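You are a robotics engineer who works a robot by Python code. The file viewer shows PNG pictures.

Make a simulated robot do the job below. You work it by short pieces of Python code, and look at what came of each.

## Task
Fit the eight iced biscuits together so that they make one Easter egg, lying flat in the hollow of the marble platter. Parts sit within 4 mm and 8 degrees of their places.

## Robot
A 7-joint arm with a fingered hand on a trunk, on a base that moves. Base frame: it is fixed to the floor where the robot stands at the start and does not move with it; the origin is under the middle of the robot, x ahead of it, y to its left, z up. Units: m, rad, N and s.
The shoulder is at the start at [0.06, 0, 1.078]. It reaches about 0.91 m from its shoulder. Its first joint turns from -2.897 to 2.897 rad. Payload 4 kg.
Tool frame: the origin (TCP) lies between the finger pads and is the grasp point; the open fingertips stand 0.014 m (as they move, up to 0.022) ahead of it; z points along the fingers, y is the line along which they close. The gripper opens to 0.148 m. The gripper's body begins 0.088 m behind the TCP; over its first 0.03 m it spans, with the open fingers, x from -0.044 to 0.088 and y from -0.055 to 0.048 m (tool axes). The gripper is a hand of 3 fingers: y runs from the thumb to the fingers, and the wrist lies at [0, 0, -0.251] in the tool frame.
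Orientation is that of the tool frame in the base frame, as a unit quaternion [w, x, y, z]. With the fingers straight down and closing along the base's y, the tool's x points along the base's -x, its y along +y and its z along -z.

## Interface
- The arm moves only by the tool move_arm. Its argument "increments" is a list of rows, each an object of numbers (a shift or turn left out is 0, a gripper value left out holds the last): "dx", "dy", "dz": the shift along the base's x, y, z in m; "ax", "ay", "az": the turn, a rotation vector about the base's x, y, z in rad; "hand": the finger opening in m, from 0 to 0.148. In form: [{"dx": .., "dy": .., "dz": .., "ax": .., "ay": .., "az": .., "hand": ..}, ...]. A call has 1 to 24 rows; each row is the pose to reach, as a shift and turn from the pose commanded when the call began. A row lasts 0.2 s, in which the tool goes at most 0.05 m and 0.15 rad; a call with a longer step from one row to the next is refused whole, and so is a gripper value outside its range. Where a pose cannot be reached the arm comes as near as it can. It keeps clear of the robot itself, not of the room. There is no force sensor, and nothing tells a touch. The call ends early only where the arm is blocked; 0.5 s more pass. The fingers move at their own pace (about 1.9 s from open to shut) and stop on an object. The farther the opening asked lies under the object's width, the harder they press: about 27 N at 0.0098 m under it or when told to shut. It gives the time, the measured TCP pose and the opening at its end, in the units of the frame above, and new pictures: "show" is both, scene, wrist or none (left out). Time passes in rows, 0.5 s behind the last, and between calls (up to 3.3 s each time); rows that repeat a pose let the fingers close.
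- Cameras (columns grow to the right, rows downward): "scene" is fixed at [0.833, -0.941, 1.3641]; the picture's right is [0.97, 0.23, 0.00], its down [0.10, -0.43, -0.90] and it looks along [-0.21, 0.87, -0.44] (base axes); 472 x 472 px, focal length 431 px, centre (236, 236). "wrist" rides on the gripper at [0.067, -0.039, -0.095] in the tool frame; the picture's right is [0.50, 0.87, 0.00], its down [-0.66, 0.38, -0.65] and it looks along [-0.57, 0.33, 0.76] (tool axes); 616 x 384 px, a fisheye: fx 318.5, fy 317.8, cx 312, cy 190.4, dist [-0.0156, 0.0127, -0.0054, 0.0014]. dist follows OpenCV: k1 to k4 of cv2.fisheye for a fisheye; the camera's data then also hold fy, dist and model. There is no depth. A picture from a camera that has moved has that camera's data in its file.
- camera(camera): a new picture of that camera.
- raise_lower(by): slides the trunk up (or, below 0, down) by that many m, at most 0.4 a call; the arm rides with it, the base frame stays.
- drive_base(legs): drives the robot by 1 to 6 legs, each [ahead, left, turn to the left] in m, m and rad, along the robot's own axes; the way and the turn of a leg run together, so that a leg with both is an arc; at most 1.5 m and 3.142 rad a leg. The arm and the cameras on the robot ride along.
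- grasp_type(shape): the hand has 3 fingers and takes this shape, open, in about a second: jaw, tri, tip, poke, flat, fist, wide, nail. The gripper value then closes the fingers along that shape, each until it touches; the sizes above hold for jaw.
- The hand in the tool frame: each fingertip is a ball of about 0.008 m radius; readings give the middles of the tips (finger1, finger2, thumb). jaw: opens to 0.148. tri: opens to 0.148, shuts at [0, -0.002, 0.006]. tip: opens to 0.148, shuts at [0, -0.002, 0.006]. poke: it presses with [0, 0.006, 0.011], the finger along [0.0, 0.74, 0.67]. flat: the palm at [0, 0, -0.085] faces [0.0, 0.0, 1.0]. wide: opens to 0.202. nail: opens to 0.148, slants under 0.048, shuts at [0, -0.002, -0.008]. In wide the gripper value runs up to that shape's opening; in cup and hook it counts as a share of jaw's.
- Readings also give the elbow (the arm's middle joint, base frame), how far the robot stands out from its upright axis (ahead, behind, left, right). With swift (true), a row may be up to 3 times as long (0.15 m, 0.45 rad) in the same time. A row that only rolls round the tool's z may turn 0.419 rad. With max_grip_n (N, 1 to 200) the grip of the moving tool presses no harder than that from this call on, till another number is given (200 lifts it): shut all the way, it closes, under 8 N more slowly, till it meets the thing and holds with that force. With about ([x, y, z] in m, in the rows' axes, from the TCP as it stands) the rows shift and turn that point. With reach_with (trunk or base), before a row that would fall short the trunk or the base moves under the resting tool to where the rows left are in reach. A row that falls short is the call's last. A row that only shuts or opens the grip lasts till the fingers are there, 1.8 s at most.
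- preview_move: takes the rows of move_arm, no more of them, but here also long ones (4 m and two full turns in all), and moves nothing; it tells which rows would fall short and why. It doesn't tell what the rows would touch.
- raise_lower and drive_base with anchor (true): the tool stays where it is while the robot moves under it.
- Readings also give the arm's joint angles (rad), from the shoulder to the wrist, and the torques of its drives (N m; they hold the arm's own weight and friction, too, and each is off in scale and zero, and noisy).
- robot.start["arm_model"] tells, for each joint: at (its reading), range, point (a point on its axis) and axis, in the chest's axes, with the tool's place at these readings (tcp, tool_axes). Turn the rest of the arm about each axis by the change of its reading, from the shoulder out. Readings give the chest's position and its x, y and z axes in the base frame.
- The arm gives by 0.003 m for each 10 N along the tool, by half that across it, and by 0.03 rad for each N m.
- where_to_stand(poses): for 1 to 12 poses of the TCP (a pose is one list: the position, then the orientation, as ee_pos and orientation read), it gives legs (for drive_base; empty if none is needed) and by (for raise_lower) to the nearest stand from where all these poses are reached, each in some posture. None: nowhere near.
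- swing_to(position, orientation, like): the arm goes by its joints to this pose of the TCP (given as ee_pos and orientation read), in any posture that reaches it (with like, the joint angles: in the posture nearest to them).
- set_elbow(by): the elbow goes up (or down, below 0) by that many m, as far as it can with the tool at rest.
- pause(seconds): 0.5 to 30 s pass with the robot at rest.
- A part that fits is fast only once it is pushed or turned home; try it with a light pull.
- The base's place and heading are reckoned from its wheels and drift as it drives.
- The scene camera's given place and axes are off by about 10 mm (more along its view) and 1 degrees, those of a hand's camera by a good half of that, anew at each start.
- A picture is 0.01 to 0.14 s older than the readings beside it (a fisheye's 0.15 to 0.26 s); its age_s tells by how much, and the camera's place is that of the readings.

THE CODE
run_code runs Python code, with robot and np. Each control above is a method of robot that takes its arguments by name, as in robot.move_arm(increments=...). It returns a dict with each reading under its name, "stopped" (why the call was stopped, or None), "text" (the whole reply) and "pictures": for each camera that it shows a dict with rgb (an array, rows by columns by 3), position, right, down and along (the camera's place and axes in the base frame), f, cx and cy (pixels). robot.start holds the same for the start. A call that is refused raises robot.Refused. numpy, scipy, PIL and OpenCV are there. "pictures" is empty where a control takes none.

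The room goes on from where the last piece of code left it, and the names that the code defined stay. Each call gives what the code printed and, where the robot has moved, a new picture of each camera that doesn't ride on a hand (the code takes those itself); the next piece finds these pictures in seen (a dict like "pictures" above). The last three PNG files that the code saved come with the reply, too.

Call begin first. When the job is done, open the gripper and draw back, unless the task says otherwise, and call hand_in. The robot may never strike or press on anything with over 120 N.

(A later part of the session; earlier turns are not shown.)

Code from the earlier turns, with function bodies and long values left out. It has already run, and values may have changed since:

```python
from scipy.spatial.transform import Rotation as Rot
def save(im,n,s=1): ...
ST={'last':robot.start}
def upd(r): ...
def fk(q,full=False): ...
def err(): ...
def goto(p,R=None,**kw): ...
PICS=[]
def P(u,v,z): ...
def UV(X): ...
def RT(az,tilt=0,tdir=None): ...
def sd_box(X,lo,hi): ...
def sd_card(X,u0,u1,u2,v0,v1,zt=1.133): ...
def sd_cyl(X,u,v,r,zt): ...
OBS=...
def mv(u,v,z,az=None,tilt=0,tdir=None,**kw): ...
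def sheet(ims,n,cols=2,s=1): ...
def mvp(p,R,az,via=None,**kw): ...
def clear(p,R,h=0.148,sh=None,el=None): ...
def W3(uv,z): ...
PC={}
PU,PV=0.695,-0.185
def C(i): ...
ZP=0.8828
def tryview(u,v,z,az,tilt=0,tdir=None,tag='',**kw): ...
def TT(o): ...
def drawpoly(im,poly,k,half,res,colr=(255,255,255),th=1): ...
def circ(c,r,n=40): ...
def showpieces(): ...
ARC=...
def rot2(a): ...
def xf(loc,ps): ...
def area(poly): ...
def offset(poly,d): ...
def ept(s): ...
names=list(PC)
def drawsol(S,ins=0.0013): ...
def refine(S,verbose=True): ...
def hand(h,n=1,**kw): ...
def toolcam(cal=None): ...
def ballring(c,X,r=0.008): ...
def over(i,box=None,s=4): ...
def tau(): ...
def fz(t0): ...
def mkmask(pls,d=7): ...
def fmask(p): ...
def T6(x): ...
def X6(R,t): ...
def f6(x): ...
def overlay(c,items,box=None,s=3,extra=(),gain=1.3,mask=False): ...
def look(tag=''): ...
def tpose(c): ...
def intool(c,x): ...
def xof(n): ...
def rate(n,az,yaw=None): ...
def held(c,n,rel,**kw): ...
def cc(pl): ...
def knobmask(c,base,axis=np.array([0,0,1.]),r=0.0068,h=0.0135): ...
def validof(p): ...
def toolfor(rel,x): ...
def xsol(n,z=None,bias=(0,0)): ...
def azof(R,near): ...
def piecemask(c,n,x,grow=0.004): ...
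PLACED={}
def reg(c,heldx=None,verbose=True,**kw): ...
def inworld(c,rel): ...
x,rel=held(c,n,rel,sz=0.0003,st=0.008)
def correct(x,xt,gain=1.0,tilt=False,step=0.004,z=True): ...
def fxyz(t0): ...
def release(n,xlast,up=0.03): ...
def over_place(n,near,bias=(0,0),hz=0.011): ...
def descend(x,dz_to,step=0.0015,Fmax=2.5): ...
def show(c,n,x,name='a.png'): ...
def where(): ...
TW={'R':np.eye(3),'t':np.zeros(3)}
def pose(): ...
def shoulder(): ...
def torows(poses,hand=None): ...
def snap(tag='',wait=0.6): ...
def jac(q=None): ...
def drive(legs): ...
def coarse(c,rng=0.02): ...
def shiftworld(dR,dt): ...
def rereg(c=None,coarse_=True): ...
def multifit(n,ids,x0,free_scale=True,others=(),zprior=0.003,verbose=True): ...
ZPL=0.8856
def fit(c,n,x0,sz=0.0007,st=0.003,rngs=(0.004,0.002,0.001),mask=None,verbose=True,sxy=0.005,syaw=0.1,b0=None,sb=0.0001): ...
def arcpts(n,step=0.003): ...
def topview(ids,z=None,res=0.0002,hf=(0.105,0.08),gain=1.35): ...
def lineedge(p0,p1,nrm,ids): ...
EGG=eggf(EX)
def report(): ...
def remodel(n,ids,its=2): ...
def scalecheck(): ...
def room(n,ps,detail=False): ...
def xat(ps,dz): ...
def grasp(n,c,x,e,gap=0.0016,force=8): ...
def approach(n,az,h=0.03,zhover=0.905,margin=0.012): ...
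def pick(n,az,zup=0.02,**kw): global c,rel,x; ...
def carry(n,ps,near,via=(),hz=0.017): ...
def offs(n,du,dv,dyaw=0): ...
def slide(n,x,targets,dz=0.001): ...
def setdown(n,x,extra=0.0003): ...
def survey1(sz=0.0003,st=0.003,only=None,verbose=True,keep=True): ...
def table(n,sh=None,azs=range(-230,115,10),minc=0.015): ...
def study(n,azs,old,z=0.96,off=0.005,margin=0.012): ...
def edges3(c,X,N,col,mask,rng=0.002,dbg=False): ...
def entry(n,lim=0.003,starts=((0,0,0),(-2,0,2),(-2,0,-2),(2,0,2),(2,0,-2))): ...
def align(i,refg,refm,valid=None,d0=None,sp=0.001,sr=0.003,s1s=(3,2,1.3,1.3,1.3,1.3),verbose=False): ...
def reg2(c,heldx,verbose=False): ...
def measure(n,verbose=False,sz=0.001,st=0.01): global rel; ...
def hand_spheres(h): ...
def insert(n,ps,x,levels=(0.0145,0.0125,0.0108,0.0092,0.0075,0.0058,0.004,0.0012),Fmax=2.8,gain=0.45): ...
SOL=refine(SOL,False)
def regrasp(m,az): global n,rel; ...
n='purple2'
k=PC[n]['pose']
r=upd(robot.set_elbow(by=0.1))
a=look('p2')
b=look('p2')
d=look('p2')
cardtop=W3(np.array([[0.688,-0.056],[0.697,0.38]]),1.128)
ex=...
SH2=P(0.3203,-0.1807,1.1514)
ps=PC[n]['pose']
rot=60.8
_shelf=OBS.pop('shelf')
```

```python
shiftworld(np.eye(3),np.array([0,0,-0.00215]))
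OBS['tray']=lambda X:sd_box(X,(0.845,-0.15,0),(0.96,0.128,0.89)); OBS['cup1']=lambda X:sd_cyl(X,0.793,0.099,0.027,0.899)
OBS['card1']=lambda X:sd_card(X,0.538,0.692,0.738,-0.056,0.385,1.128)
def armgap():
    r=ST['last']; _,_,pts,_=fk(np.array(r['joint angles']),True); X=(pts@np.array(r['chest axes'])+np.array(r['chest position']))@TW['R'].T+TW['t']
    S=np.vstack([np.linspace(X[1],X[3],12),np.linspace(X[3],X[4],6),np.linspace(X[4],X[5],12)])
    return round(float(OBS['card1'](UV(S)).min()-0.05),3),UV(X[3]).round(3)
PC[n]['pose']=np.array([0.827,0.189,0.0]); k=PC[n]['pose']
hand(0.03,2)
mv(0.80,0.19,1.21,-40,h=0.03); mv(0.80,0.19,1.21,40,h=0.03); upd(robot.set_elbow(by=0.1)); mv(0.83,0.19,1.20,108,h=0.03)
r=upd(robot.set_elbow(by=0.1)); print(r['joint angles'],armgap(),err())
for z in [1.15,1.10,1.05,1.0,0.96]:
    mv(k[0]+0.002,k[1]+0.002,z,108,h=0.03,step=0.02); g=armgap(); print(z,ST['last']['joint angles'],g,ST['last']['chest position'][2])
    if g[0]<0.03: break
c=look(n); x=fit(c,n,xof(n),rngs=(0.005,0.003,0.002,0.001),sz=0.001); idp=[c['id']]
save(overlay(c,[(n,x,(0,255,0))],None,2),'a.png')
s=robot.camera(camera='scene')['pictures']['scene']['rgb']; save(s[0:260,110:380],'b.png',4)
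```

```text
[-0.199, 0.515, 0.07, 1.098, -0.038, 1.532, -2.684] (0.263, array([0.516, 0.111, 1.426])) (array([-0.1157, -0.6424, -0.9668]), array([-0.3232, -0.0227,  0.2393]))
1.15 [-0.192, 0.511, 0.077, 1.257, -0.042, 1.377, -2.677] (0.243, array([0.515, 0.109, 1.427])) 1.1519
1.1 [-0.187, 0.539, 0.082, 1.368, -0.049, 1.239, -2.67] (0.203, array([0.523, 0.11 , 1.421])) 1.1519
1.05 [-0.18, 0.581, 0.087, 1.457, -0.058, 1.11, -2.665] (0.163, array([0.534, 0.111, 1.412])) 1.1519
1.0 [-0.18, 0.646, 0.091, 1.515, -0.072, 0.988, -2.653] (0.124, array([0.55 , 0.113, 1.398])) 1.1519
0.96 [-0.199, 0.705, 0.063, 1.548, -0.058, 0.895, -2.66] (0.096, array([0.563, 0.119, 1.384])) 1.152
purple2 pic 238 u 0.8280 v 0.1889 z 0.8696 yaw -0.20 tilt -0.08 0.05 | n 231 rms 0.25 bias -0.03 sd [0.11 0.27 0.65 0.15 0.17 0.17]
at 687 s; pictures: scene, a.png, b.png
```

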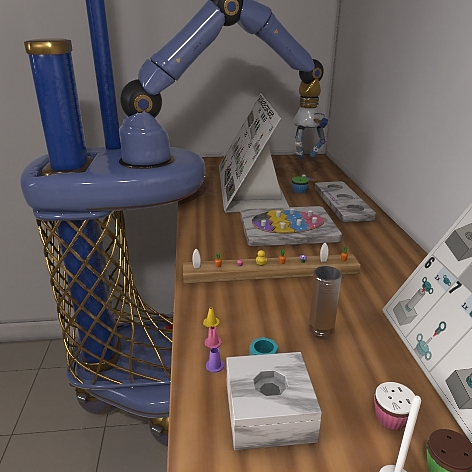

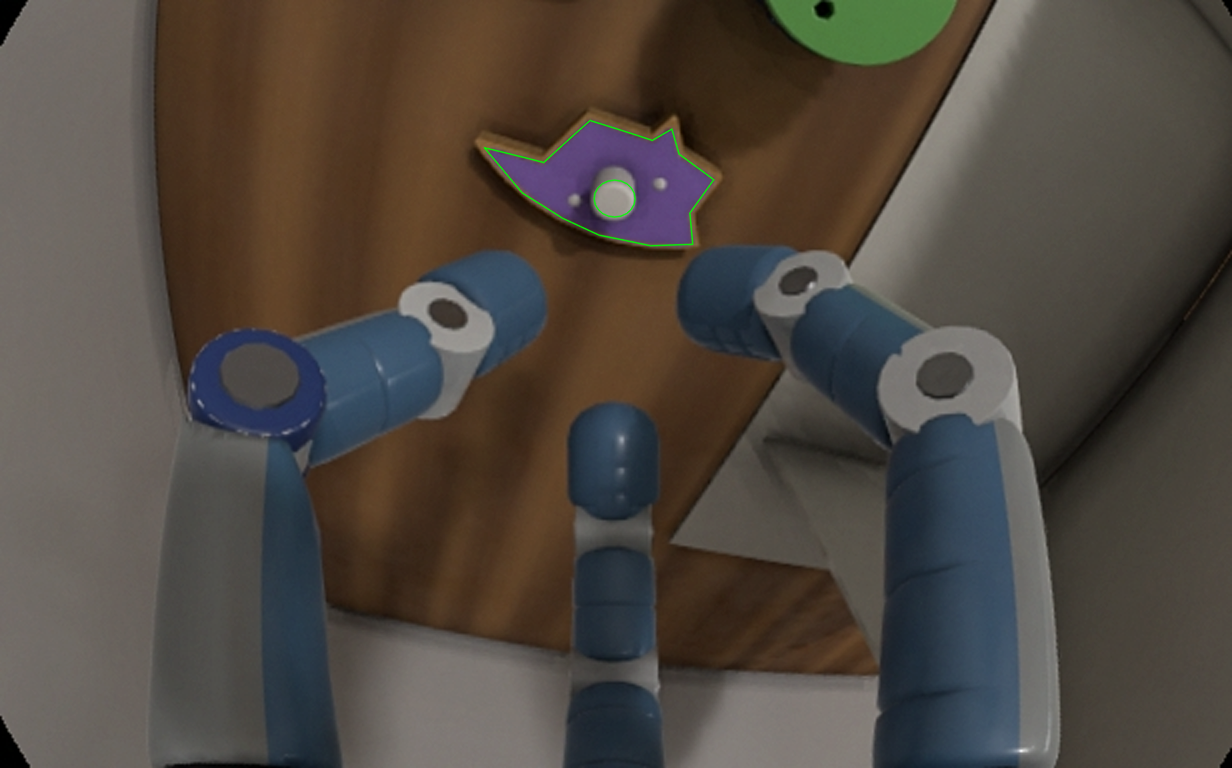

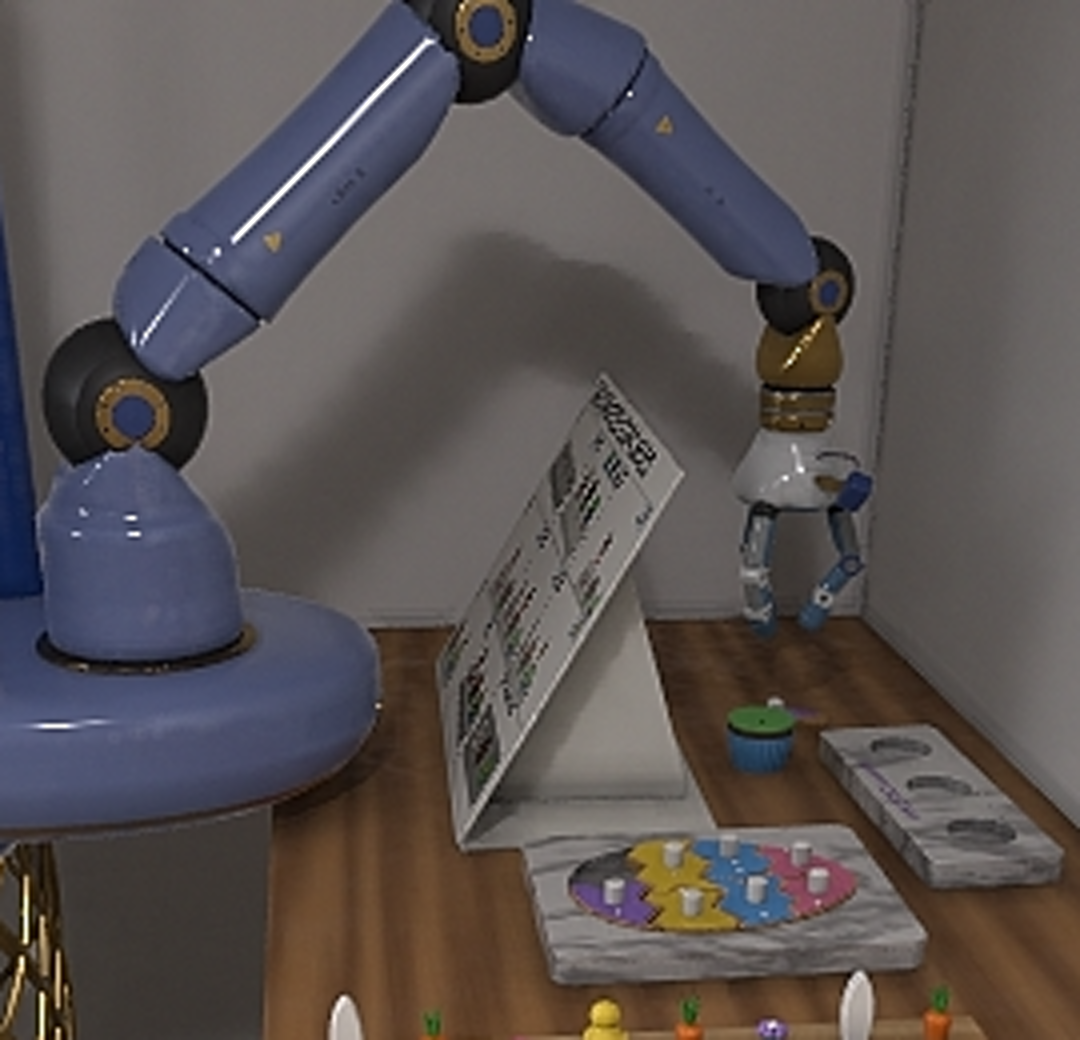

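```python
PC[n]['pose']=x[[0,1,3]].copy(); k=PC[n]['pose']
loc=PC[n]['loc']; arc=loc[ARC[n]]; new=[]
for a_,b_ in zip(arc[:-1],arc[1:]): new+=[a_,(a_+b_)/2]
PC[n]['loc']=np.vstack([loc[:8],new]); ARC[n]=list(range(8,18))+[0]
for az,z in [(70,0.96),(90,0.945),(108,0.945)]:
    a_=np.radians(az); mv(k[0]+0.008*np.cos(a_),k[1]+0.008*np.sin(a_),z,az,h=0.03,step=0.02); c=look(n); idp.append(c['id']); print(armgap())
remodel(n,idp+[236],its=3)
for i in idp: x=fit(C(i),n,xof(n),sz=0.01)
upd(robot.set_elbow(by=0.05)); print(armgap())
PC[n]['pose']=x[[0,1,3]].copy()
pick(n,108,margin=0.008); print(armgap())
SOL=refine(SOL,False); report(); EN=entry(n)
```

```text
(0.098, array([0.562, 0.139, 1.381]))
(0.087, array([0.568, 0.133, 1.377]))
(0.086, array([0.568, 0.122, 1.378]))
z 0.86989 cal [ 0.4238  2.1259 -1.4972] [ 0.0334  0.8565 -0.0379] rms px [0.13 0.14 0.13 0.17 0.16] d rms [0.63   0.4322 0.4726] [0.0726 0.0748 0.0878]
z 0.86989 cal [ 0.4238  2.1259 -1.4972] [ 0.0334  0.8565 -0.0379] rms px [0.14 0.13 0.12 0.13 0.17] d rms [0.6366 0.4275 0.4666] [0.0722 0.0708 0.0808]
z 0.86989 cal [ 0.4238  2.1259 -1.4972] [ 0.0334  0.8565 -0.0379] rms px [0.13 0.13 0.11 0.12 0.17] d rms [0.639  0.4259 0.4646] [0.0723 0.0711 0.0817]
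shift [ 0.2152 -0.6695  0.0609] area ratio 1.0003471417737873
purple2 pic 238 u 0.8279 v 0.1891 z 0.8691 yaw -0.16 tilt -0.01 0.02 | n 223 rms 0.08 bias -0.01 sd [0.13 0.33 0.8  0.15 0.17 0.16]
purple2 pic 239 u 0.8271 v 0.1890 z 0.8687 yaw -0.20 tilt -0.03 -0.02 | n 222 rms 0.08 bias -0.02 sd [0.11 0.3  0.8  0.14 0.17 0.17]
purple2 pic 240 u 0.8279 v 0.1894 z 0.8692 yaw -0.04 tilt 0.00 -0.01 | n 224 rms 0.07 bias 0.01 sd [0.06 0.3  0.69 0.14 0.16 0.16]
purple2 pic 241 u 0.8274 v 0.1901 z 0.8696 yaw -0.04 tilt 0.00 -0.01 | n 218 rms 0.07 bias 0.00 sd [0.11 0.3  0.71 0.14 0.17 0.16]
(0.086, array([0.568, 0.122, 1.378]))
purple2 pic 242 u 0.8274 v 0.1891 z 0.8693 yaw -0.19 tilt 0.06 0.03 | n 123 rms 0.11 bias 0.03 sd [0.12 0.28 0.48 0.19 0.16 0.17]
in tool [ 0.7185 -1.0226 35.3392]
purple2 pic 243 u 0.8273 v 0.1886 z 0.8697 yaw -0.18 tilt 0.08 -0.01 | n 88 rms 0.13 bias 0.08 sd [0.14 0.31 0.48 0.21 0.16 0.16]
in tool [ 0.5226  0.4418 18.7221] err [-0.6033 -0.2834 -0.9276] [-0.4966  0.1276  0.1642]
z 0.8861 F 0.2
width 0.0087 [[9.4, 4.7, 6.1], [-9.8, 5.5, 6.3], [0.0, -12.9, 5.6]]
purple2 pic 244 u 0.8273 v 0.1883 z 0.8698 yaw 0.27 tilt -0.17 -0.23 | n 99 rms 0.15 bias 0.06 sd [0.13 0.28 0.4  0.24 0.21 0.21]
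in tool [ 0.4628  0.2423 15.7212]
purple2 pic 245 u 0.8279 v 0.1881 z 0.8902 yaw 0.08 tilt -0.38 -0.76 | n 99 rms 0.12 bias 0.08 sd [0.14 0.29 0.4  0.36 0.39 0.38]
   in tool [ 0.4833  0.1524 15.648 ] moved [ 0.0204 -0.0899 -0.0732] [0.5542 0.1249 0.3809]
(0.065, array([0.584, 0.123, 1.36 ]))
  pink     du  0.98 dv  0.04 yaw -0.62
  purple   du -0.35 dv  0.06 yaw -0.41
  pink2    du  0.84 dv -0.13 yaw  0.00
  blue2    du  1.82 dv -0.28 yaw  0.44
  blue     du  1.36 dv -0.01 yaw  0.17
  yellow   du  1.98 dv -0.03 yaw  0.19
  yellow2  du  2.35 dv  0.06 yaw  0.43
entry off 1.26 0.80 yaw -1.52 {'wall': 1.21, 'purple': 1.11, 'yellow2': 1.28}
at 700 s; pictures: scene, a.png
```

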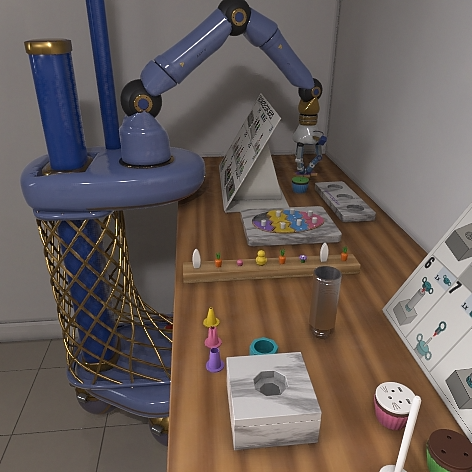

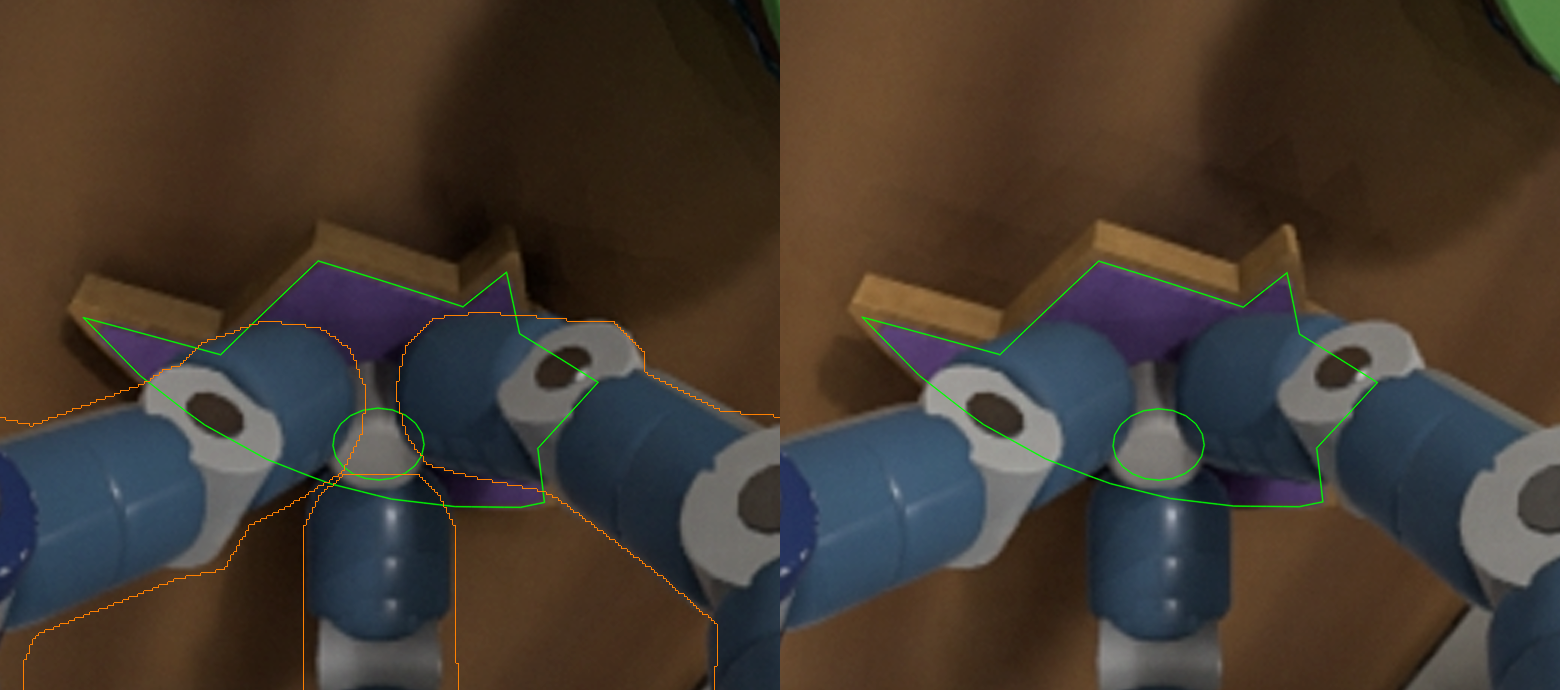

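```python
for z in [0.96,1.05,1.13,1.20]:
    p=ST['cmd'][0].copy(); p[2]=z; goto(p,step=0.02); print(z,armgap())
mv(0.78,0.10,1.20,60,h=0.012,step=0.025,astep=0.08)
r=drive([[0,-0.255,0]]); print(r['grip_width'])
mv(0.76,-0.24,1.16,20,h=0.012,step=0.025,astep=0.08)
mv(0.74,-0.25,1.0,-60,h=0.012,step=0.025,astep=0.08)
mv(0.73,-0.22,0.99,-185,h=0.012,step=0.025,astep=0.08)
c=look('chk'); x,rel=held(c,n,rel,sz=0.0008,st=0.02)
print(ST['last']['joint angles'],armgap())
save(overlay(c,[(m,y,(0,255,255)) for m,y in PLACED.items()]+[(n,x,(0,255,0))],None,2,extra=[(W3(EGG,ZP),(255,255,0))]),'a.png')
```

```text
0.96 (0.098, array([0.563, 0.117, 1.385]))
1.05 (0.164, array([0.533, 0.108, 1.414]))
1.13 (0.228, array([0.515, 0.108, 1.426]))
1.2 (0.265, array([0.514, 0.108, 1.428]))
base [0.3098, -0.081, 0.345] shoulder [ 0.3224 -0.1865  1.1511] tcp [ 0.7787 -0.1539  1.1989] []
0.0082
purple2 pic 246 u 0.7304 v -0.2192 z 0.9739 yaw 65.68 tilt 1.85 -0.14 | n 96 rms 0.15 bias 0.07 sd [0.33 0.1  0.45 0.34 0.5  0.41]
   in tool [ 0.4101  0.3149 15.4531] moved [-0.0731  0.1625 -0.1949] [ 0.7214 -1.0672  1.2988]
[-0.654, 0.557, -0.916, 1.998, 0.583, 0.869, 1.593] (0.149, array([ 0.496, -0.088,  1.426]))
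at 724 s; pictures: scene, a.png
```

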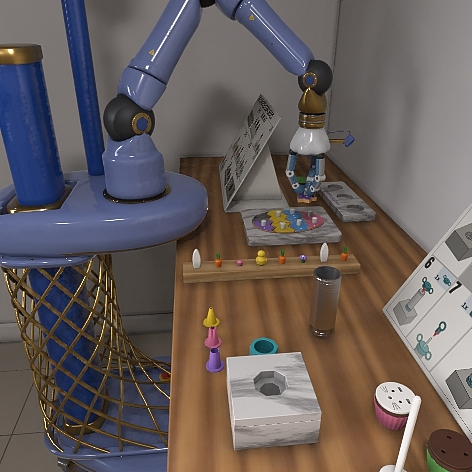

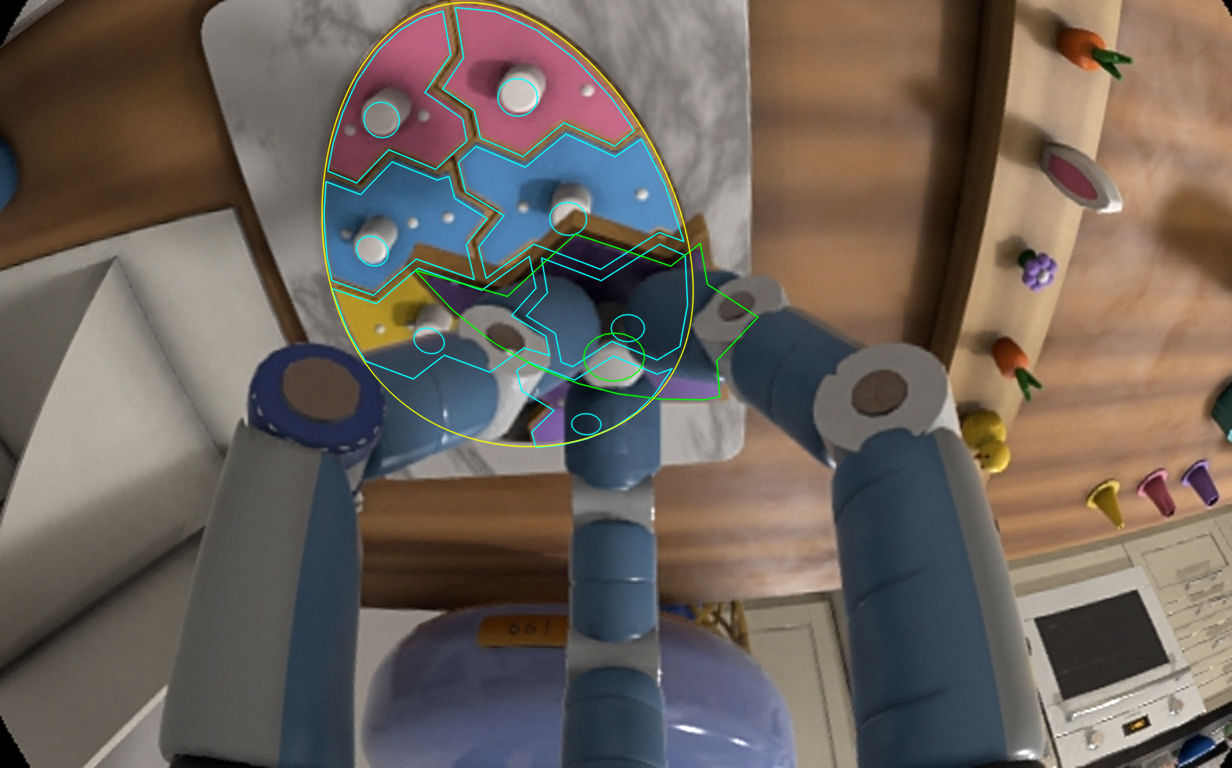

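```python
p=PICS[c['id']]; d0=p['d'].copy(); c=reg(c,(n,inworld(c,rel)),sp=0.003,sr=0.005); d=p['d']-d0
ctr=P(PU,PV,ZP); sh=d[:3]+np.cross(d[3:],ctr-p['cmd'][0]); print('shift',UV(sh)*1e3,np.degrees(d[5])); dR=Rot.from_rotvec([0,0,d[5]]).as_matrix(); shiftworld(dR,ctr-dR@ctr+sh)
c,x=carry(n,EN,-190)
print(armgap(),{a:round(b,3) for a,b in clear(*ST['cmd'],0.012).items() if b<0.05})
c,x,ok=insert(n,EN,x,levels=(0.0155,0.014,0.0125,0.011,0.0096,0.0082,0.0067,0.0052,0.0035,0.0012)); show(c,n,x)
```

```text
246 d [-1.4181  1.0331  0.298 ] [-0.0439  0.0858  0.0508] ncc 0.961 n 27110
shift [-1.3963  0.1964  1.0533] -0.06903856621374255
247 d [ 0.8188  1.5199 -2.8327] [0.0602 0.2081 0.1679] ncc 0.882 n 13246
   neighbours {'purple': 130, 'blue': 59, 'yellow': 173, 'yellow2': 258} shift [0.15 0.02 0.14]
  off du  2.75 dv  2.32 dz 14.41 yaw -1.79 tilt -0.64  0.68 | tool [ 0.3  0.  15.3] nb [0.2 0.  0.1] n 99 {'wall': 0.57, 'purple': 1.26, 'yellow2': -0.71}
(0.053, array([ 0.464, -0.053,  1.43 ])) {'card1': 0.035, 'table': 0.042}
12.5 F  0.0  off du  1.86 dv  1.56 dz 13.30 yaw -1.69 tilt -0.88  0.59 | tool [ 0.4 -0.  15.2] nb [0.1 0.1 0.1] n 98 {'wall': 0.94, 'purple': 1.29, 'yellow2': 0.46}
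11.0 F -1.1  off du  1.55 dv  1.57 dz 11.74 yaw -0.71 tilt -0.76  0.74 | tool [ 0.5  0.  15.1] nb [0.  0.  0.1] n 95 {'wall': 0.35, 'purple': 1.21, 'yellow2': 0.79}
 9.6 F  1.8  off du  1.36 dv  1.11 dz  9.44 yaw -0.75 tilt -0.73  0.75 | tool [ 0.5 -0.  15.1] nb [ 0.  -0.   0.1] n 95 {'wall': 0.72, 'purple': 1.04, 'yellow2': 1.19}
 8.2 F -0.8  off du  1.13 dv  0.26 dz  8.01 yaw -1.88 tilt -1.24  0.94 | tool [ 0.4  0.1 15. ] nb [ 0.  0. -0.] n 98 {'wall': 1.06, 'purple': 0.89, 'yellow2': 0.87}
 6.7 F -1.0  off du  1.40 dv  1.32 dz  6.81 yaw -1.82 tilt -1.30  0.95 | tool [ 0.5  0.1 14.9] nb [0.1 0.  0. ] n 101 {'wall': 1.05, 'purple': 1.47, 'yellow2': 0.96}
 5.2 F -0.3  off du  0.24 dv  0.49 dz  5.51 yaw -1.93 tilt -1.32  0.84 | tool [ 0.4  0.1 15. ] nb [0.1 0.1 0. ] n 99 {'wall': 0.13, 'purple': 1.21, 'yellow2': 1.71}
 3.5 F -0.9  off du  1.12 dv  0.30 dz  3.88 yaw -2.53 tilt -1.08  0.26 | tool [ 0.4  0.5 15.2] nb [ 0.1  0.1 -0. ] n 98 {'wall': 0.82, 'purple': 1.09, 'yellow2': 0.46}
 1.2 F -1.7  off du  1.40 dv  1.40 dz  0.43 yaw -0.79 tilt -0.06  0.06 | tool [ 0.5  0.2 15.1] nb [ 0. -0. -0.] n 99 {'wall': 0.49, 'purple': 1.23, 'yellow2': 0.99}
at 737 s; pictures: scene, a.png
```

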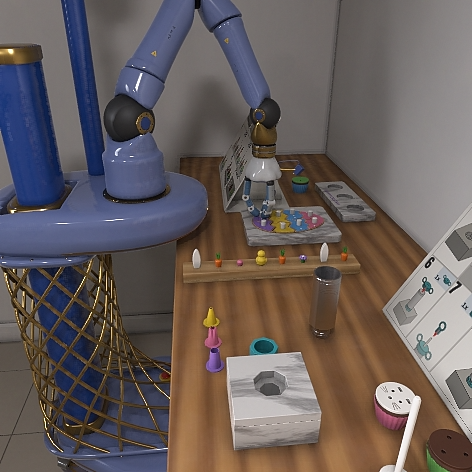

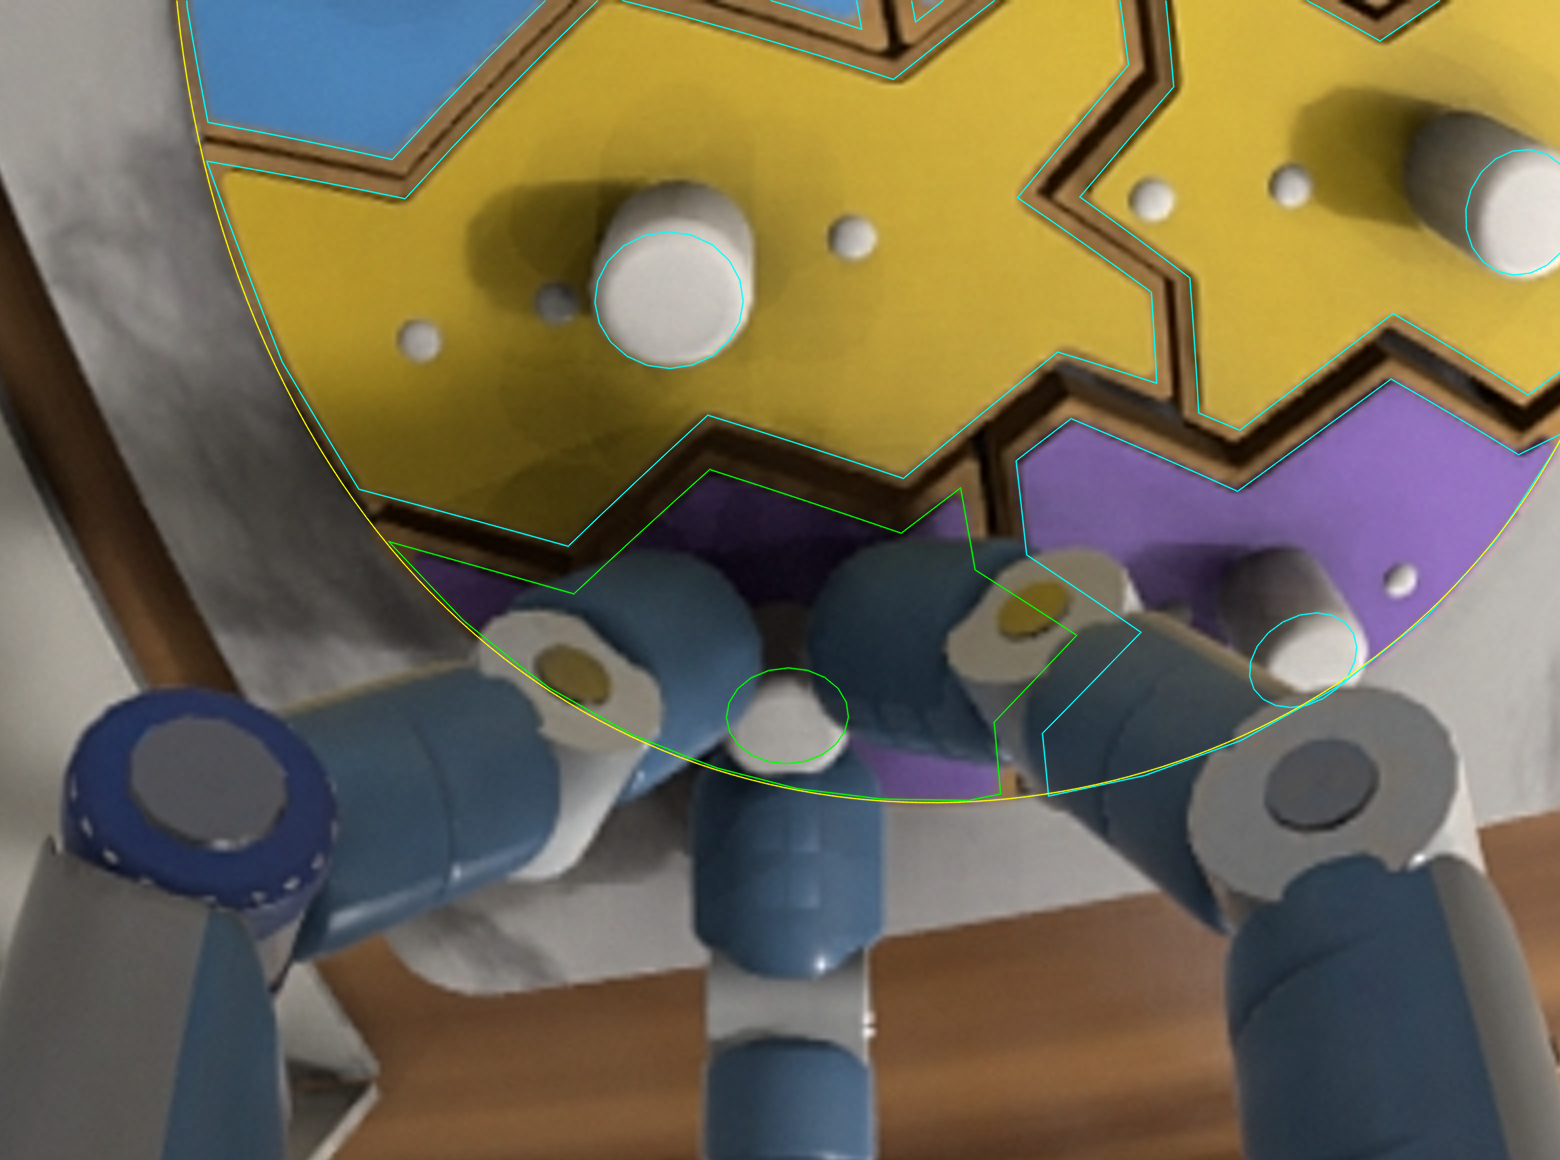

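```python
c,x=slide(n,x,[offs(n,0.4,0.2,-0.1)],dz=0.0008)
c,x=setdown(n,x)
c=release(n,x,0.05)
def nudge(m,az,tgt,tol=0.0006):
    global c,x
    c,x=regrasp(m,az)
    for k in range(3):
        if np.linalg.norm(x[:2]-tgt[:2])<tol: break
        c,x=slide(m,x,[tgt],dz=0.0006)
    c,x=setdown(m,x,0.0); c=release(m,x,0.05)
nudge('yellow2',-189,offs('yellow2',0.5,0.0,0))
nudge('yellow',-190,offs('yellow',0.4,0.0,0))
show(c,'yellow',PLACED['yellow'])
```

```text
F [ 0.4 -0.4 -1.5]  off du  0.29 dv  0.48 dz  1.00 yaw  0.15 tilt -0.38  0.08 | tool [ 0.6  0.3 15.3] nb [ 0.   0.2 -0.1] n 97 {'wall': 0.48, 'purple': 1.0, 'yellow2': 2.36}
set F -0.6  off du  0.33 dv  0.56 dz  0.28 yaw  0.21 tilt -0.11  0.16 | tool [ 0.6  0.3 15. ] nb [ 0.   0.1 -0. ] n 94 {'wall': 0.4, 'purple': 1.0, 'yellow2': 2.28}
258 d [-0.11    0.7994 -0.3731] [ 0.0414  0.2957 -0.0254] ncc 0.956 n 15050
  purple   du -0.25 dv -0.42 dz  0.01 yaw -0.35 tilt -0.06  0.04 n 180 rms 0.10 bias 0.13 sd [0.14 0.1  0.16] 
  blue     du  1.43 dv -0.11 dz  0.00 yaw  0.13 tilt  0.00 -0.00 n 35 rms 0.03 bias 0.00 sd [0.29 0.26 0.97] (weak)
  yellow   du  2.07 dv -0.12 dz  0.07 yaw  0.10 tilt -0.02  0.03 n 151 rms 0.09 bias 0.01 sd [0.1  0.11 0.18] 
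  yellow2  du  2.37 dv  0.14 dz  0.16 yaw  0.57 tilt  0.06  0.04 n 250 rms 0.13 bias -0.15 sd [0.07 0.06 0.09] 
  purple2  du  0.02 dv  0.59 dz  0.01 yaw  0.28 tilt -0.00  0.00 n 189 rms 0.08 bias 0.03 sd [0.15 0.07 0.15] 
in tool [ 1.1  1.1 32.5]
in tool [-0.5  0.3 19.6]
width 0.0111
yellow2 pic 261 u 0.6765 v -0.1432 z 0.8860 yaw -31.66 tilt 0.14 0.36 | n 140 rms 0.17 bias -0.08 sd [0.18 0.07 0.22 0.14 0.18 0.17]
  off du  2.25 dv  0.69 dz  0.54 yaw -0.68 tilt  0.38  0.62 | tool [-1.3  0.1 16.4] nb [0. 0. 0.] n 134 {'wall': -0.15, 'purple': 1.82, 'blue2': 0.01, 'blue': -0.18, 'yellow': 1.08, 'purple2': 2.35}
F [ 1.1  0.  -1.1]  off du  0.41 dv  0.25 dz  0.52 yaw  0.39 tilt  1.07  0.34 | tool [-1.3 -0.2 16.2] nb [-0.  0.  0.] n 138 {'wall': 0.16, 'purple': 1.19, 'blue2': 1.19, 'blue': 1.67, 'yellow': 0.08, 'purple2': 0.99}
set F 0.5  off du  0.64 dv  0.26 dz  0.35 yaw  0.22 tilt  0.91  0.40 | tool [-1.1 -0.2 16. ] nb [-0.  0.  0.] n 145 {'wall': 0.18, 'purple': 1.27, 'blue2': 1.09, 'blue': 1.5, 'yellow': 0.15, 'purple2': 1.23}
265 d [-0.4332  1.1528 -0.9775] [-0.0745 -0.0354  0.0006] ncc 0.951 n 15941
  purple   du -0.26 dv -0.46 dz  0.03 yaw -0.20 tilt -0.00  0.01 n 47 rms 0.12 bias 0.13 sd [0.29 0.17 0.27] (weak)
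  blue2    du  1.84 dv -0.28 dz -0.07 yaw  0.47 tilt  0.01 -0.01 n 196 rms 0.08 bias -0.17 sd [0.07 0.09 0.11] 
  blue     du  1.34 dv -0.06 dz -0.04 yaw  0.17 tilt  0.02  0.02 n 216 rms 0.07 bias -0.06 sd [0.07 0.06 0.11] 
  yellow   du  2.03 dv -0.01 dz  0.06 yaw  0.33 tilt -0.14  0.11 n 215 rms 0.14 bias 0.01 sd [0.14 0.11 0.13] 
  purple2  du  0.02 dv  0.61 dz  0.06 yaw  0.13 tilt  0.01  0.03 n 112 rms 0.08 bias 0.05 sd [0.22 0.09 0.24] 
  yellow2  du  0.51 dv  0.13 dz -0.02 yaw  0.94 tilt  0.07  0.03 n 243 rms 0.12 bias -0.12 sd [0.12 0.05 0.1 ] 
in tool [ 1.3  0.1 33.6]
in tool [-0.6  1.7 20. ]
width 0.0093
yellow pic 268 u 0.6739 v -0.2176 z 0.8856 yaw 29.59 tilt -0.08 0.22 | n 109 rms 0.18 bias 0.05 sd [0.2  0.09 0.28 0.17 0.21 0.19]
  off du  0.90 dv  1.22 dz  0.00 yaw -0.88 tilt  0.15  0.85 | tool [-2.1  0.4 15.6] nb [-0.  -0.2 -0. ] n 104 {'wall': 1.41, 'purple': 0.92, 'blue2': 1.2, 'yellow2': -0.68}
F [ 0.2 -0.3 -1. ]  off du  0.91 dv  0.24 dz  0.91 yaw  0.14 tilt  0.02  0.91 | tool [-2.   0.4 15.5] nb [ 0.  -0.2 -0. ] n 108 {'wall': 0.68, 'purple': 1.58, 'blue2': 1.58, 'yellow2': 0.38}
set F -0.1  off du  0.01 dv  0.42 dz -0.34 yaw  0.27 tilt  0.10  0.79 | tool [-2.   0.4 15.5] nb [-0.  -0.2 -0. ] n 103 {'wall': 0.83, 'purple': 0.72, 'blue2': 2.25, 'yellow2': -0.44}
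272 d [ 1.0077  1.4415 -0.6339] [-0.131   0.0758  0.2394] ncc 0.974 n 18093
  pink     du  0.97 dv  0.06 dz  0.05 yaw -0.53 tilt  0.03  0.00 n 108 rms 0.05 bias 0.16 sd [0.09 0.19 0.24] 
  purple   du -0.17 dv -0.36 dz  0.12 yaw -0.26 tilt  0.07  0.05 n 150 rms 0.09 bias 0.16 sd [0.22 0.09 0.17] 
  pink2    du  0.86 dv  0.02 dz  0.00 yaw  0.40 tilt  0.00 -0.00 n 26 rms 0.02 bias -0.00 sd [0.22 0.36 1.31] (weak)
  blue2    du  1.82 dv -0.11 dz -0.12 yaw  0.47 tilt  0.07  0.00 n 265 rms 0.10 bias -0.19 sd [0.06 0.06 0.09] 
  blue     du  1.34 dv  0.01 dz  0.11 yaw  0.24 tilt  0.14  0.07 n 215 rms 0.11 bias -0.02 sd [0.08 0.17 0.13] 
  purple2  du -0.35 dv  0.71 dz  0.01 yaw  1.04 tilt -0.00  0.01 n 44 rms 0.09 bias 0.01 sd [0.42 0.27 0.8 ] (weak)
  yellow2  du  0.51 dv  0.35 dz  0.03 yaw  0.60 tilt  0.18  0.08 n 190 rms 0.17 bias -0.15 sd [0.15 0.17 0.14] 
  yellow   du  0.25 dv  0.23 dz -0.06 yaw  0.73 tilt -0.01  0.03 n 186 rms 0.12 bias -0.03 sd [0.14 0.06 0.13]
at 774 s; pictures: scene, a.png
```

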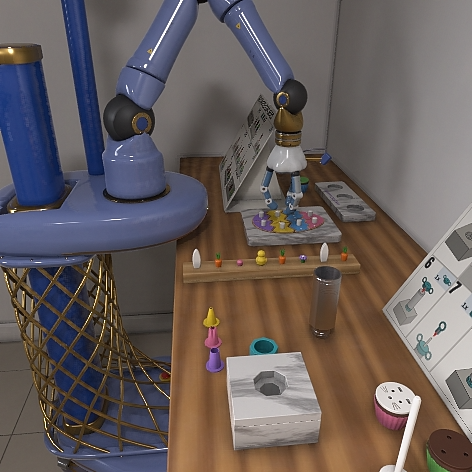

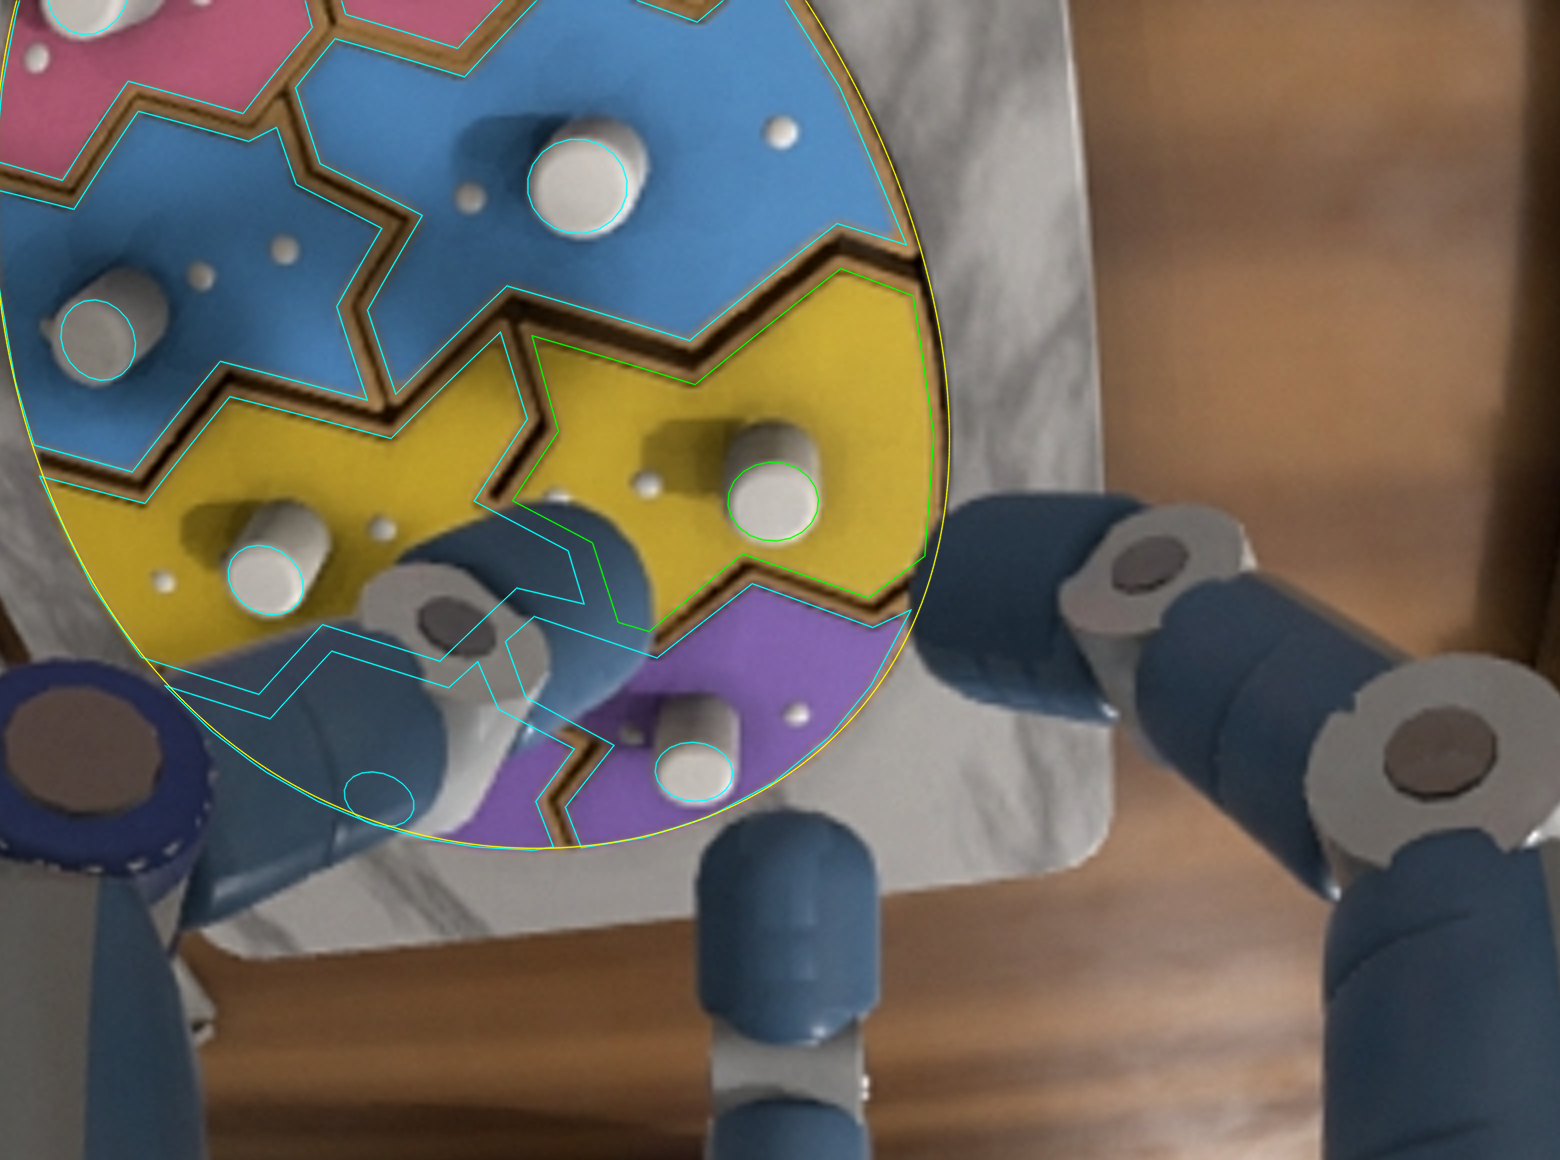

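```python
nudge('blue2',-203,offs('blue2',0.7,0.0,0))
mv(0.71,-0.20,1.02,-180,h=0.03); hand(0.148,2)
fin=[]
for (u,v,z,az,tilt) in [(0.70,-0.19,1.02,-180,25),(0.75,-0.19,0.99,-180,0),(0.71,-0.20,0.99,-235,0),(0.70,-0.22,1.01,-140,10),(0.70,-0.25,1.02,-70,0),(0.70,-0.20,1.03,0,15)]:
    try: mvp(P(u,v,z),RT(az,tilt),az); c=survey1(verbose=False); fin.append(c['id'])
    except RuntimeError as e: print(e)
for m in names:
    x_=multifit(m,fin,PLACED[m]*[1,1,0,1,0,0]+[0,0,ZPL,0,0,0],free_scale=False,others=[PLACED[o] for o in names if o!=m],verbose=False)
    print('%-8s du %5.2f dv %5.2f dz %5.2f mm  yaw %5.2f tilt %5.2f %5.2f deg'%(m,*((x_[:6]-xsol(m))[:3]*1e3),(np.degrees(x_[3]-SOL[m][2])+180)%360-180,*np.degrees(x_[4:6])))
save(topview([fin[0]]),'a.png',1.2); sheet([PICS[i]['rgb'] for i in fin],'b.png')
```

```text
in tool [ 0.1  1.8 34.2]
in tool [-0.4 -1.5 19.9]
width 0.0089
blue2 pic 275 u 0.7181 v -0.2016 z 0.8859 yaw -95.63 tilt 0.33 0.04 | n 140 rms 0.11 bias 0.01 sd [0.16 0.09 0.24 0.12 0.18 0.19]
  off du -0.08 dv  1.12 dz  0.46 yaw -0.59 tilt  0.72  0.40 | tool [-1.7  0.3 15.2] nb [-0.  -0.   0.1] n 140 {'wall': 1.76, 'pink': 1.01, 'pink2': 1.07, 'blue': -0.68, 'yellow2': 0.46, 'yellow': -0.07}
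F [ 0.9 -0.1 -1.7]  off du  0.86 dv  0.15 dz  0.18 yaw  0.53 tilt  0.52  0.38 | tool [-1.8  0.3 15.2] nb [-0.  -0.   0.1] n 137 {'wall': 0.37, 'pink': 1.02, 'pink2': 0.66, 'blue': 0.17, 'yellow2': 0.25, 'yellow': 1.37}
set F 0.9  off du  0.95 dv  0.19 dz -0.34 yaw  0.41 tilt  0.08  0.01 | tool [-1.7  0.2 15.1] nb [-0.  -0.   0.1] n 138 {'wall': 0.43, 'pink': 0.9, 'pink2': 0.61, 'blue': 0.26, 'yellow2': 0.41, 'yellow': 1.44}
279 d [ 1.0574  0.4059 -1.0403] [-0.2214  0.0107  0.0139] ncc 0.958 n 34229
  pink     du  1.03 dv -0.03 dz  0.06 yaw -0.79 tilt  0.13  0.10 n 228 rms 0.10 bias 0.11 sd [0.07 0.16 0.12] 
  purple   du -0.08 dv -0.63 dz  0.04 yaw  0.05 tilt -0.01  0.03 n 111 rms 0.14 bias 0.15 sd [0.3  0.17 0.37] (weak)
  pink2    du  0.83 dv -0.06 dz -0.03 yaw  0.04 tilt  0.04  0.05 n 224 rms 0.10 bias -0.04 sd [0.07 0.08 0.12] 
  blue     du  0.97 dv  0.35 dz  0.02 yaw -0.46 tilt  0.01 -0.00 n 74 rms 0.11 bias 0.02 sd [0.18 0.24 0.35] (weak)
  purple2  du  0.09 dv  0.62 dz  0.10 yaw -0.20 tilt  0.08  0.05 n 101 rms 0.12 bias 0.13 sd [0.31 0.27 0.45] (weak)
  yellow2  du  0.02 dv  0.33 dz  0.17 yaw  1.37 tilt  0.25  0.15 n 138 rms 0.41 bias -0.07 sd [0.24 0.17 0.2 ] 
  yellow   du  0.37 dv  0.15 dz  0.06 yaw  0.71 tilt  0.07  0.03 n 102 rms 0.18 bias 0.04 sd [0.28 0.1  0.32] (weak)
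  blue2    du  1.17 dv  0.10 dz -0.03 yaw  0.51 tilt  0.05 -0.02 n 201 rms 0.10 bias -0.14 sd [0.12 0.07 0.12] 
pink     du  0.98 dv  0.01 dz  0.06 mm  yaw -0.62 tilt  0.66 -0.23 deg
purple   du -0.33 dv -0.35 dz -0.05 mm  yaw -0.34 tilt  0.26  0.25 deg
blue     du  1.03 dv  0.35 dz  0.28 mm  yaw -0.41 tilt  0.31  0.36 deg
yellow   du  0.34 dv  0.16 dz  0.13 mm  yaw  0.83 tilt -0.13  1.02 deg
yellow2  du  0.52 dv  0.30 dz  0.23 mm  yaw  0.76 tilt  0.42  1.52 deg
blue2    du  1.30 dv  0.04 dz  0.30 mm  yaw  0.69 tilt  0.01  0.36 deg
pink2    du  0.80 dv -0.08 dz  0.10 mm  yaw -0.02 tilt  0.12 -0.18 deg
purple2  du -0.07 dv  0.56 dz -0.05 mm  yaw  0.39 tilt  0.16  0.62 deg
at 809 s; pictures: scene, a.png, b.png
```

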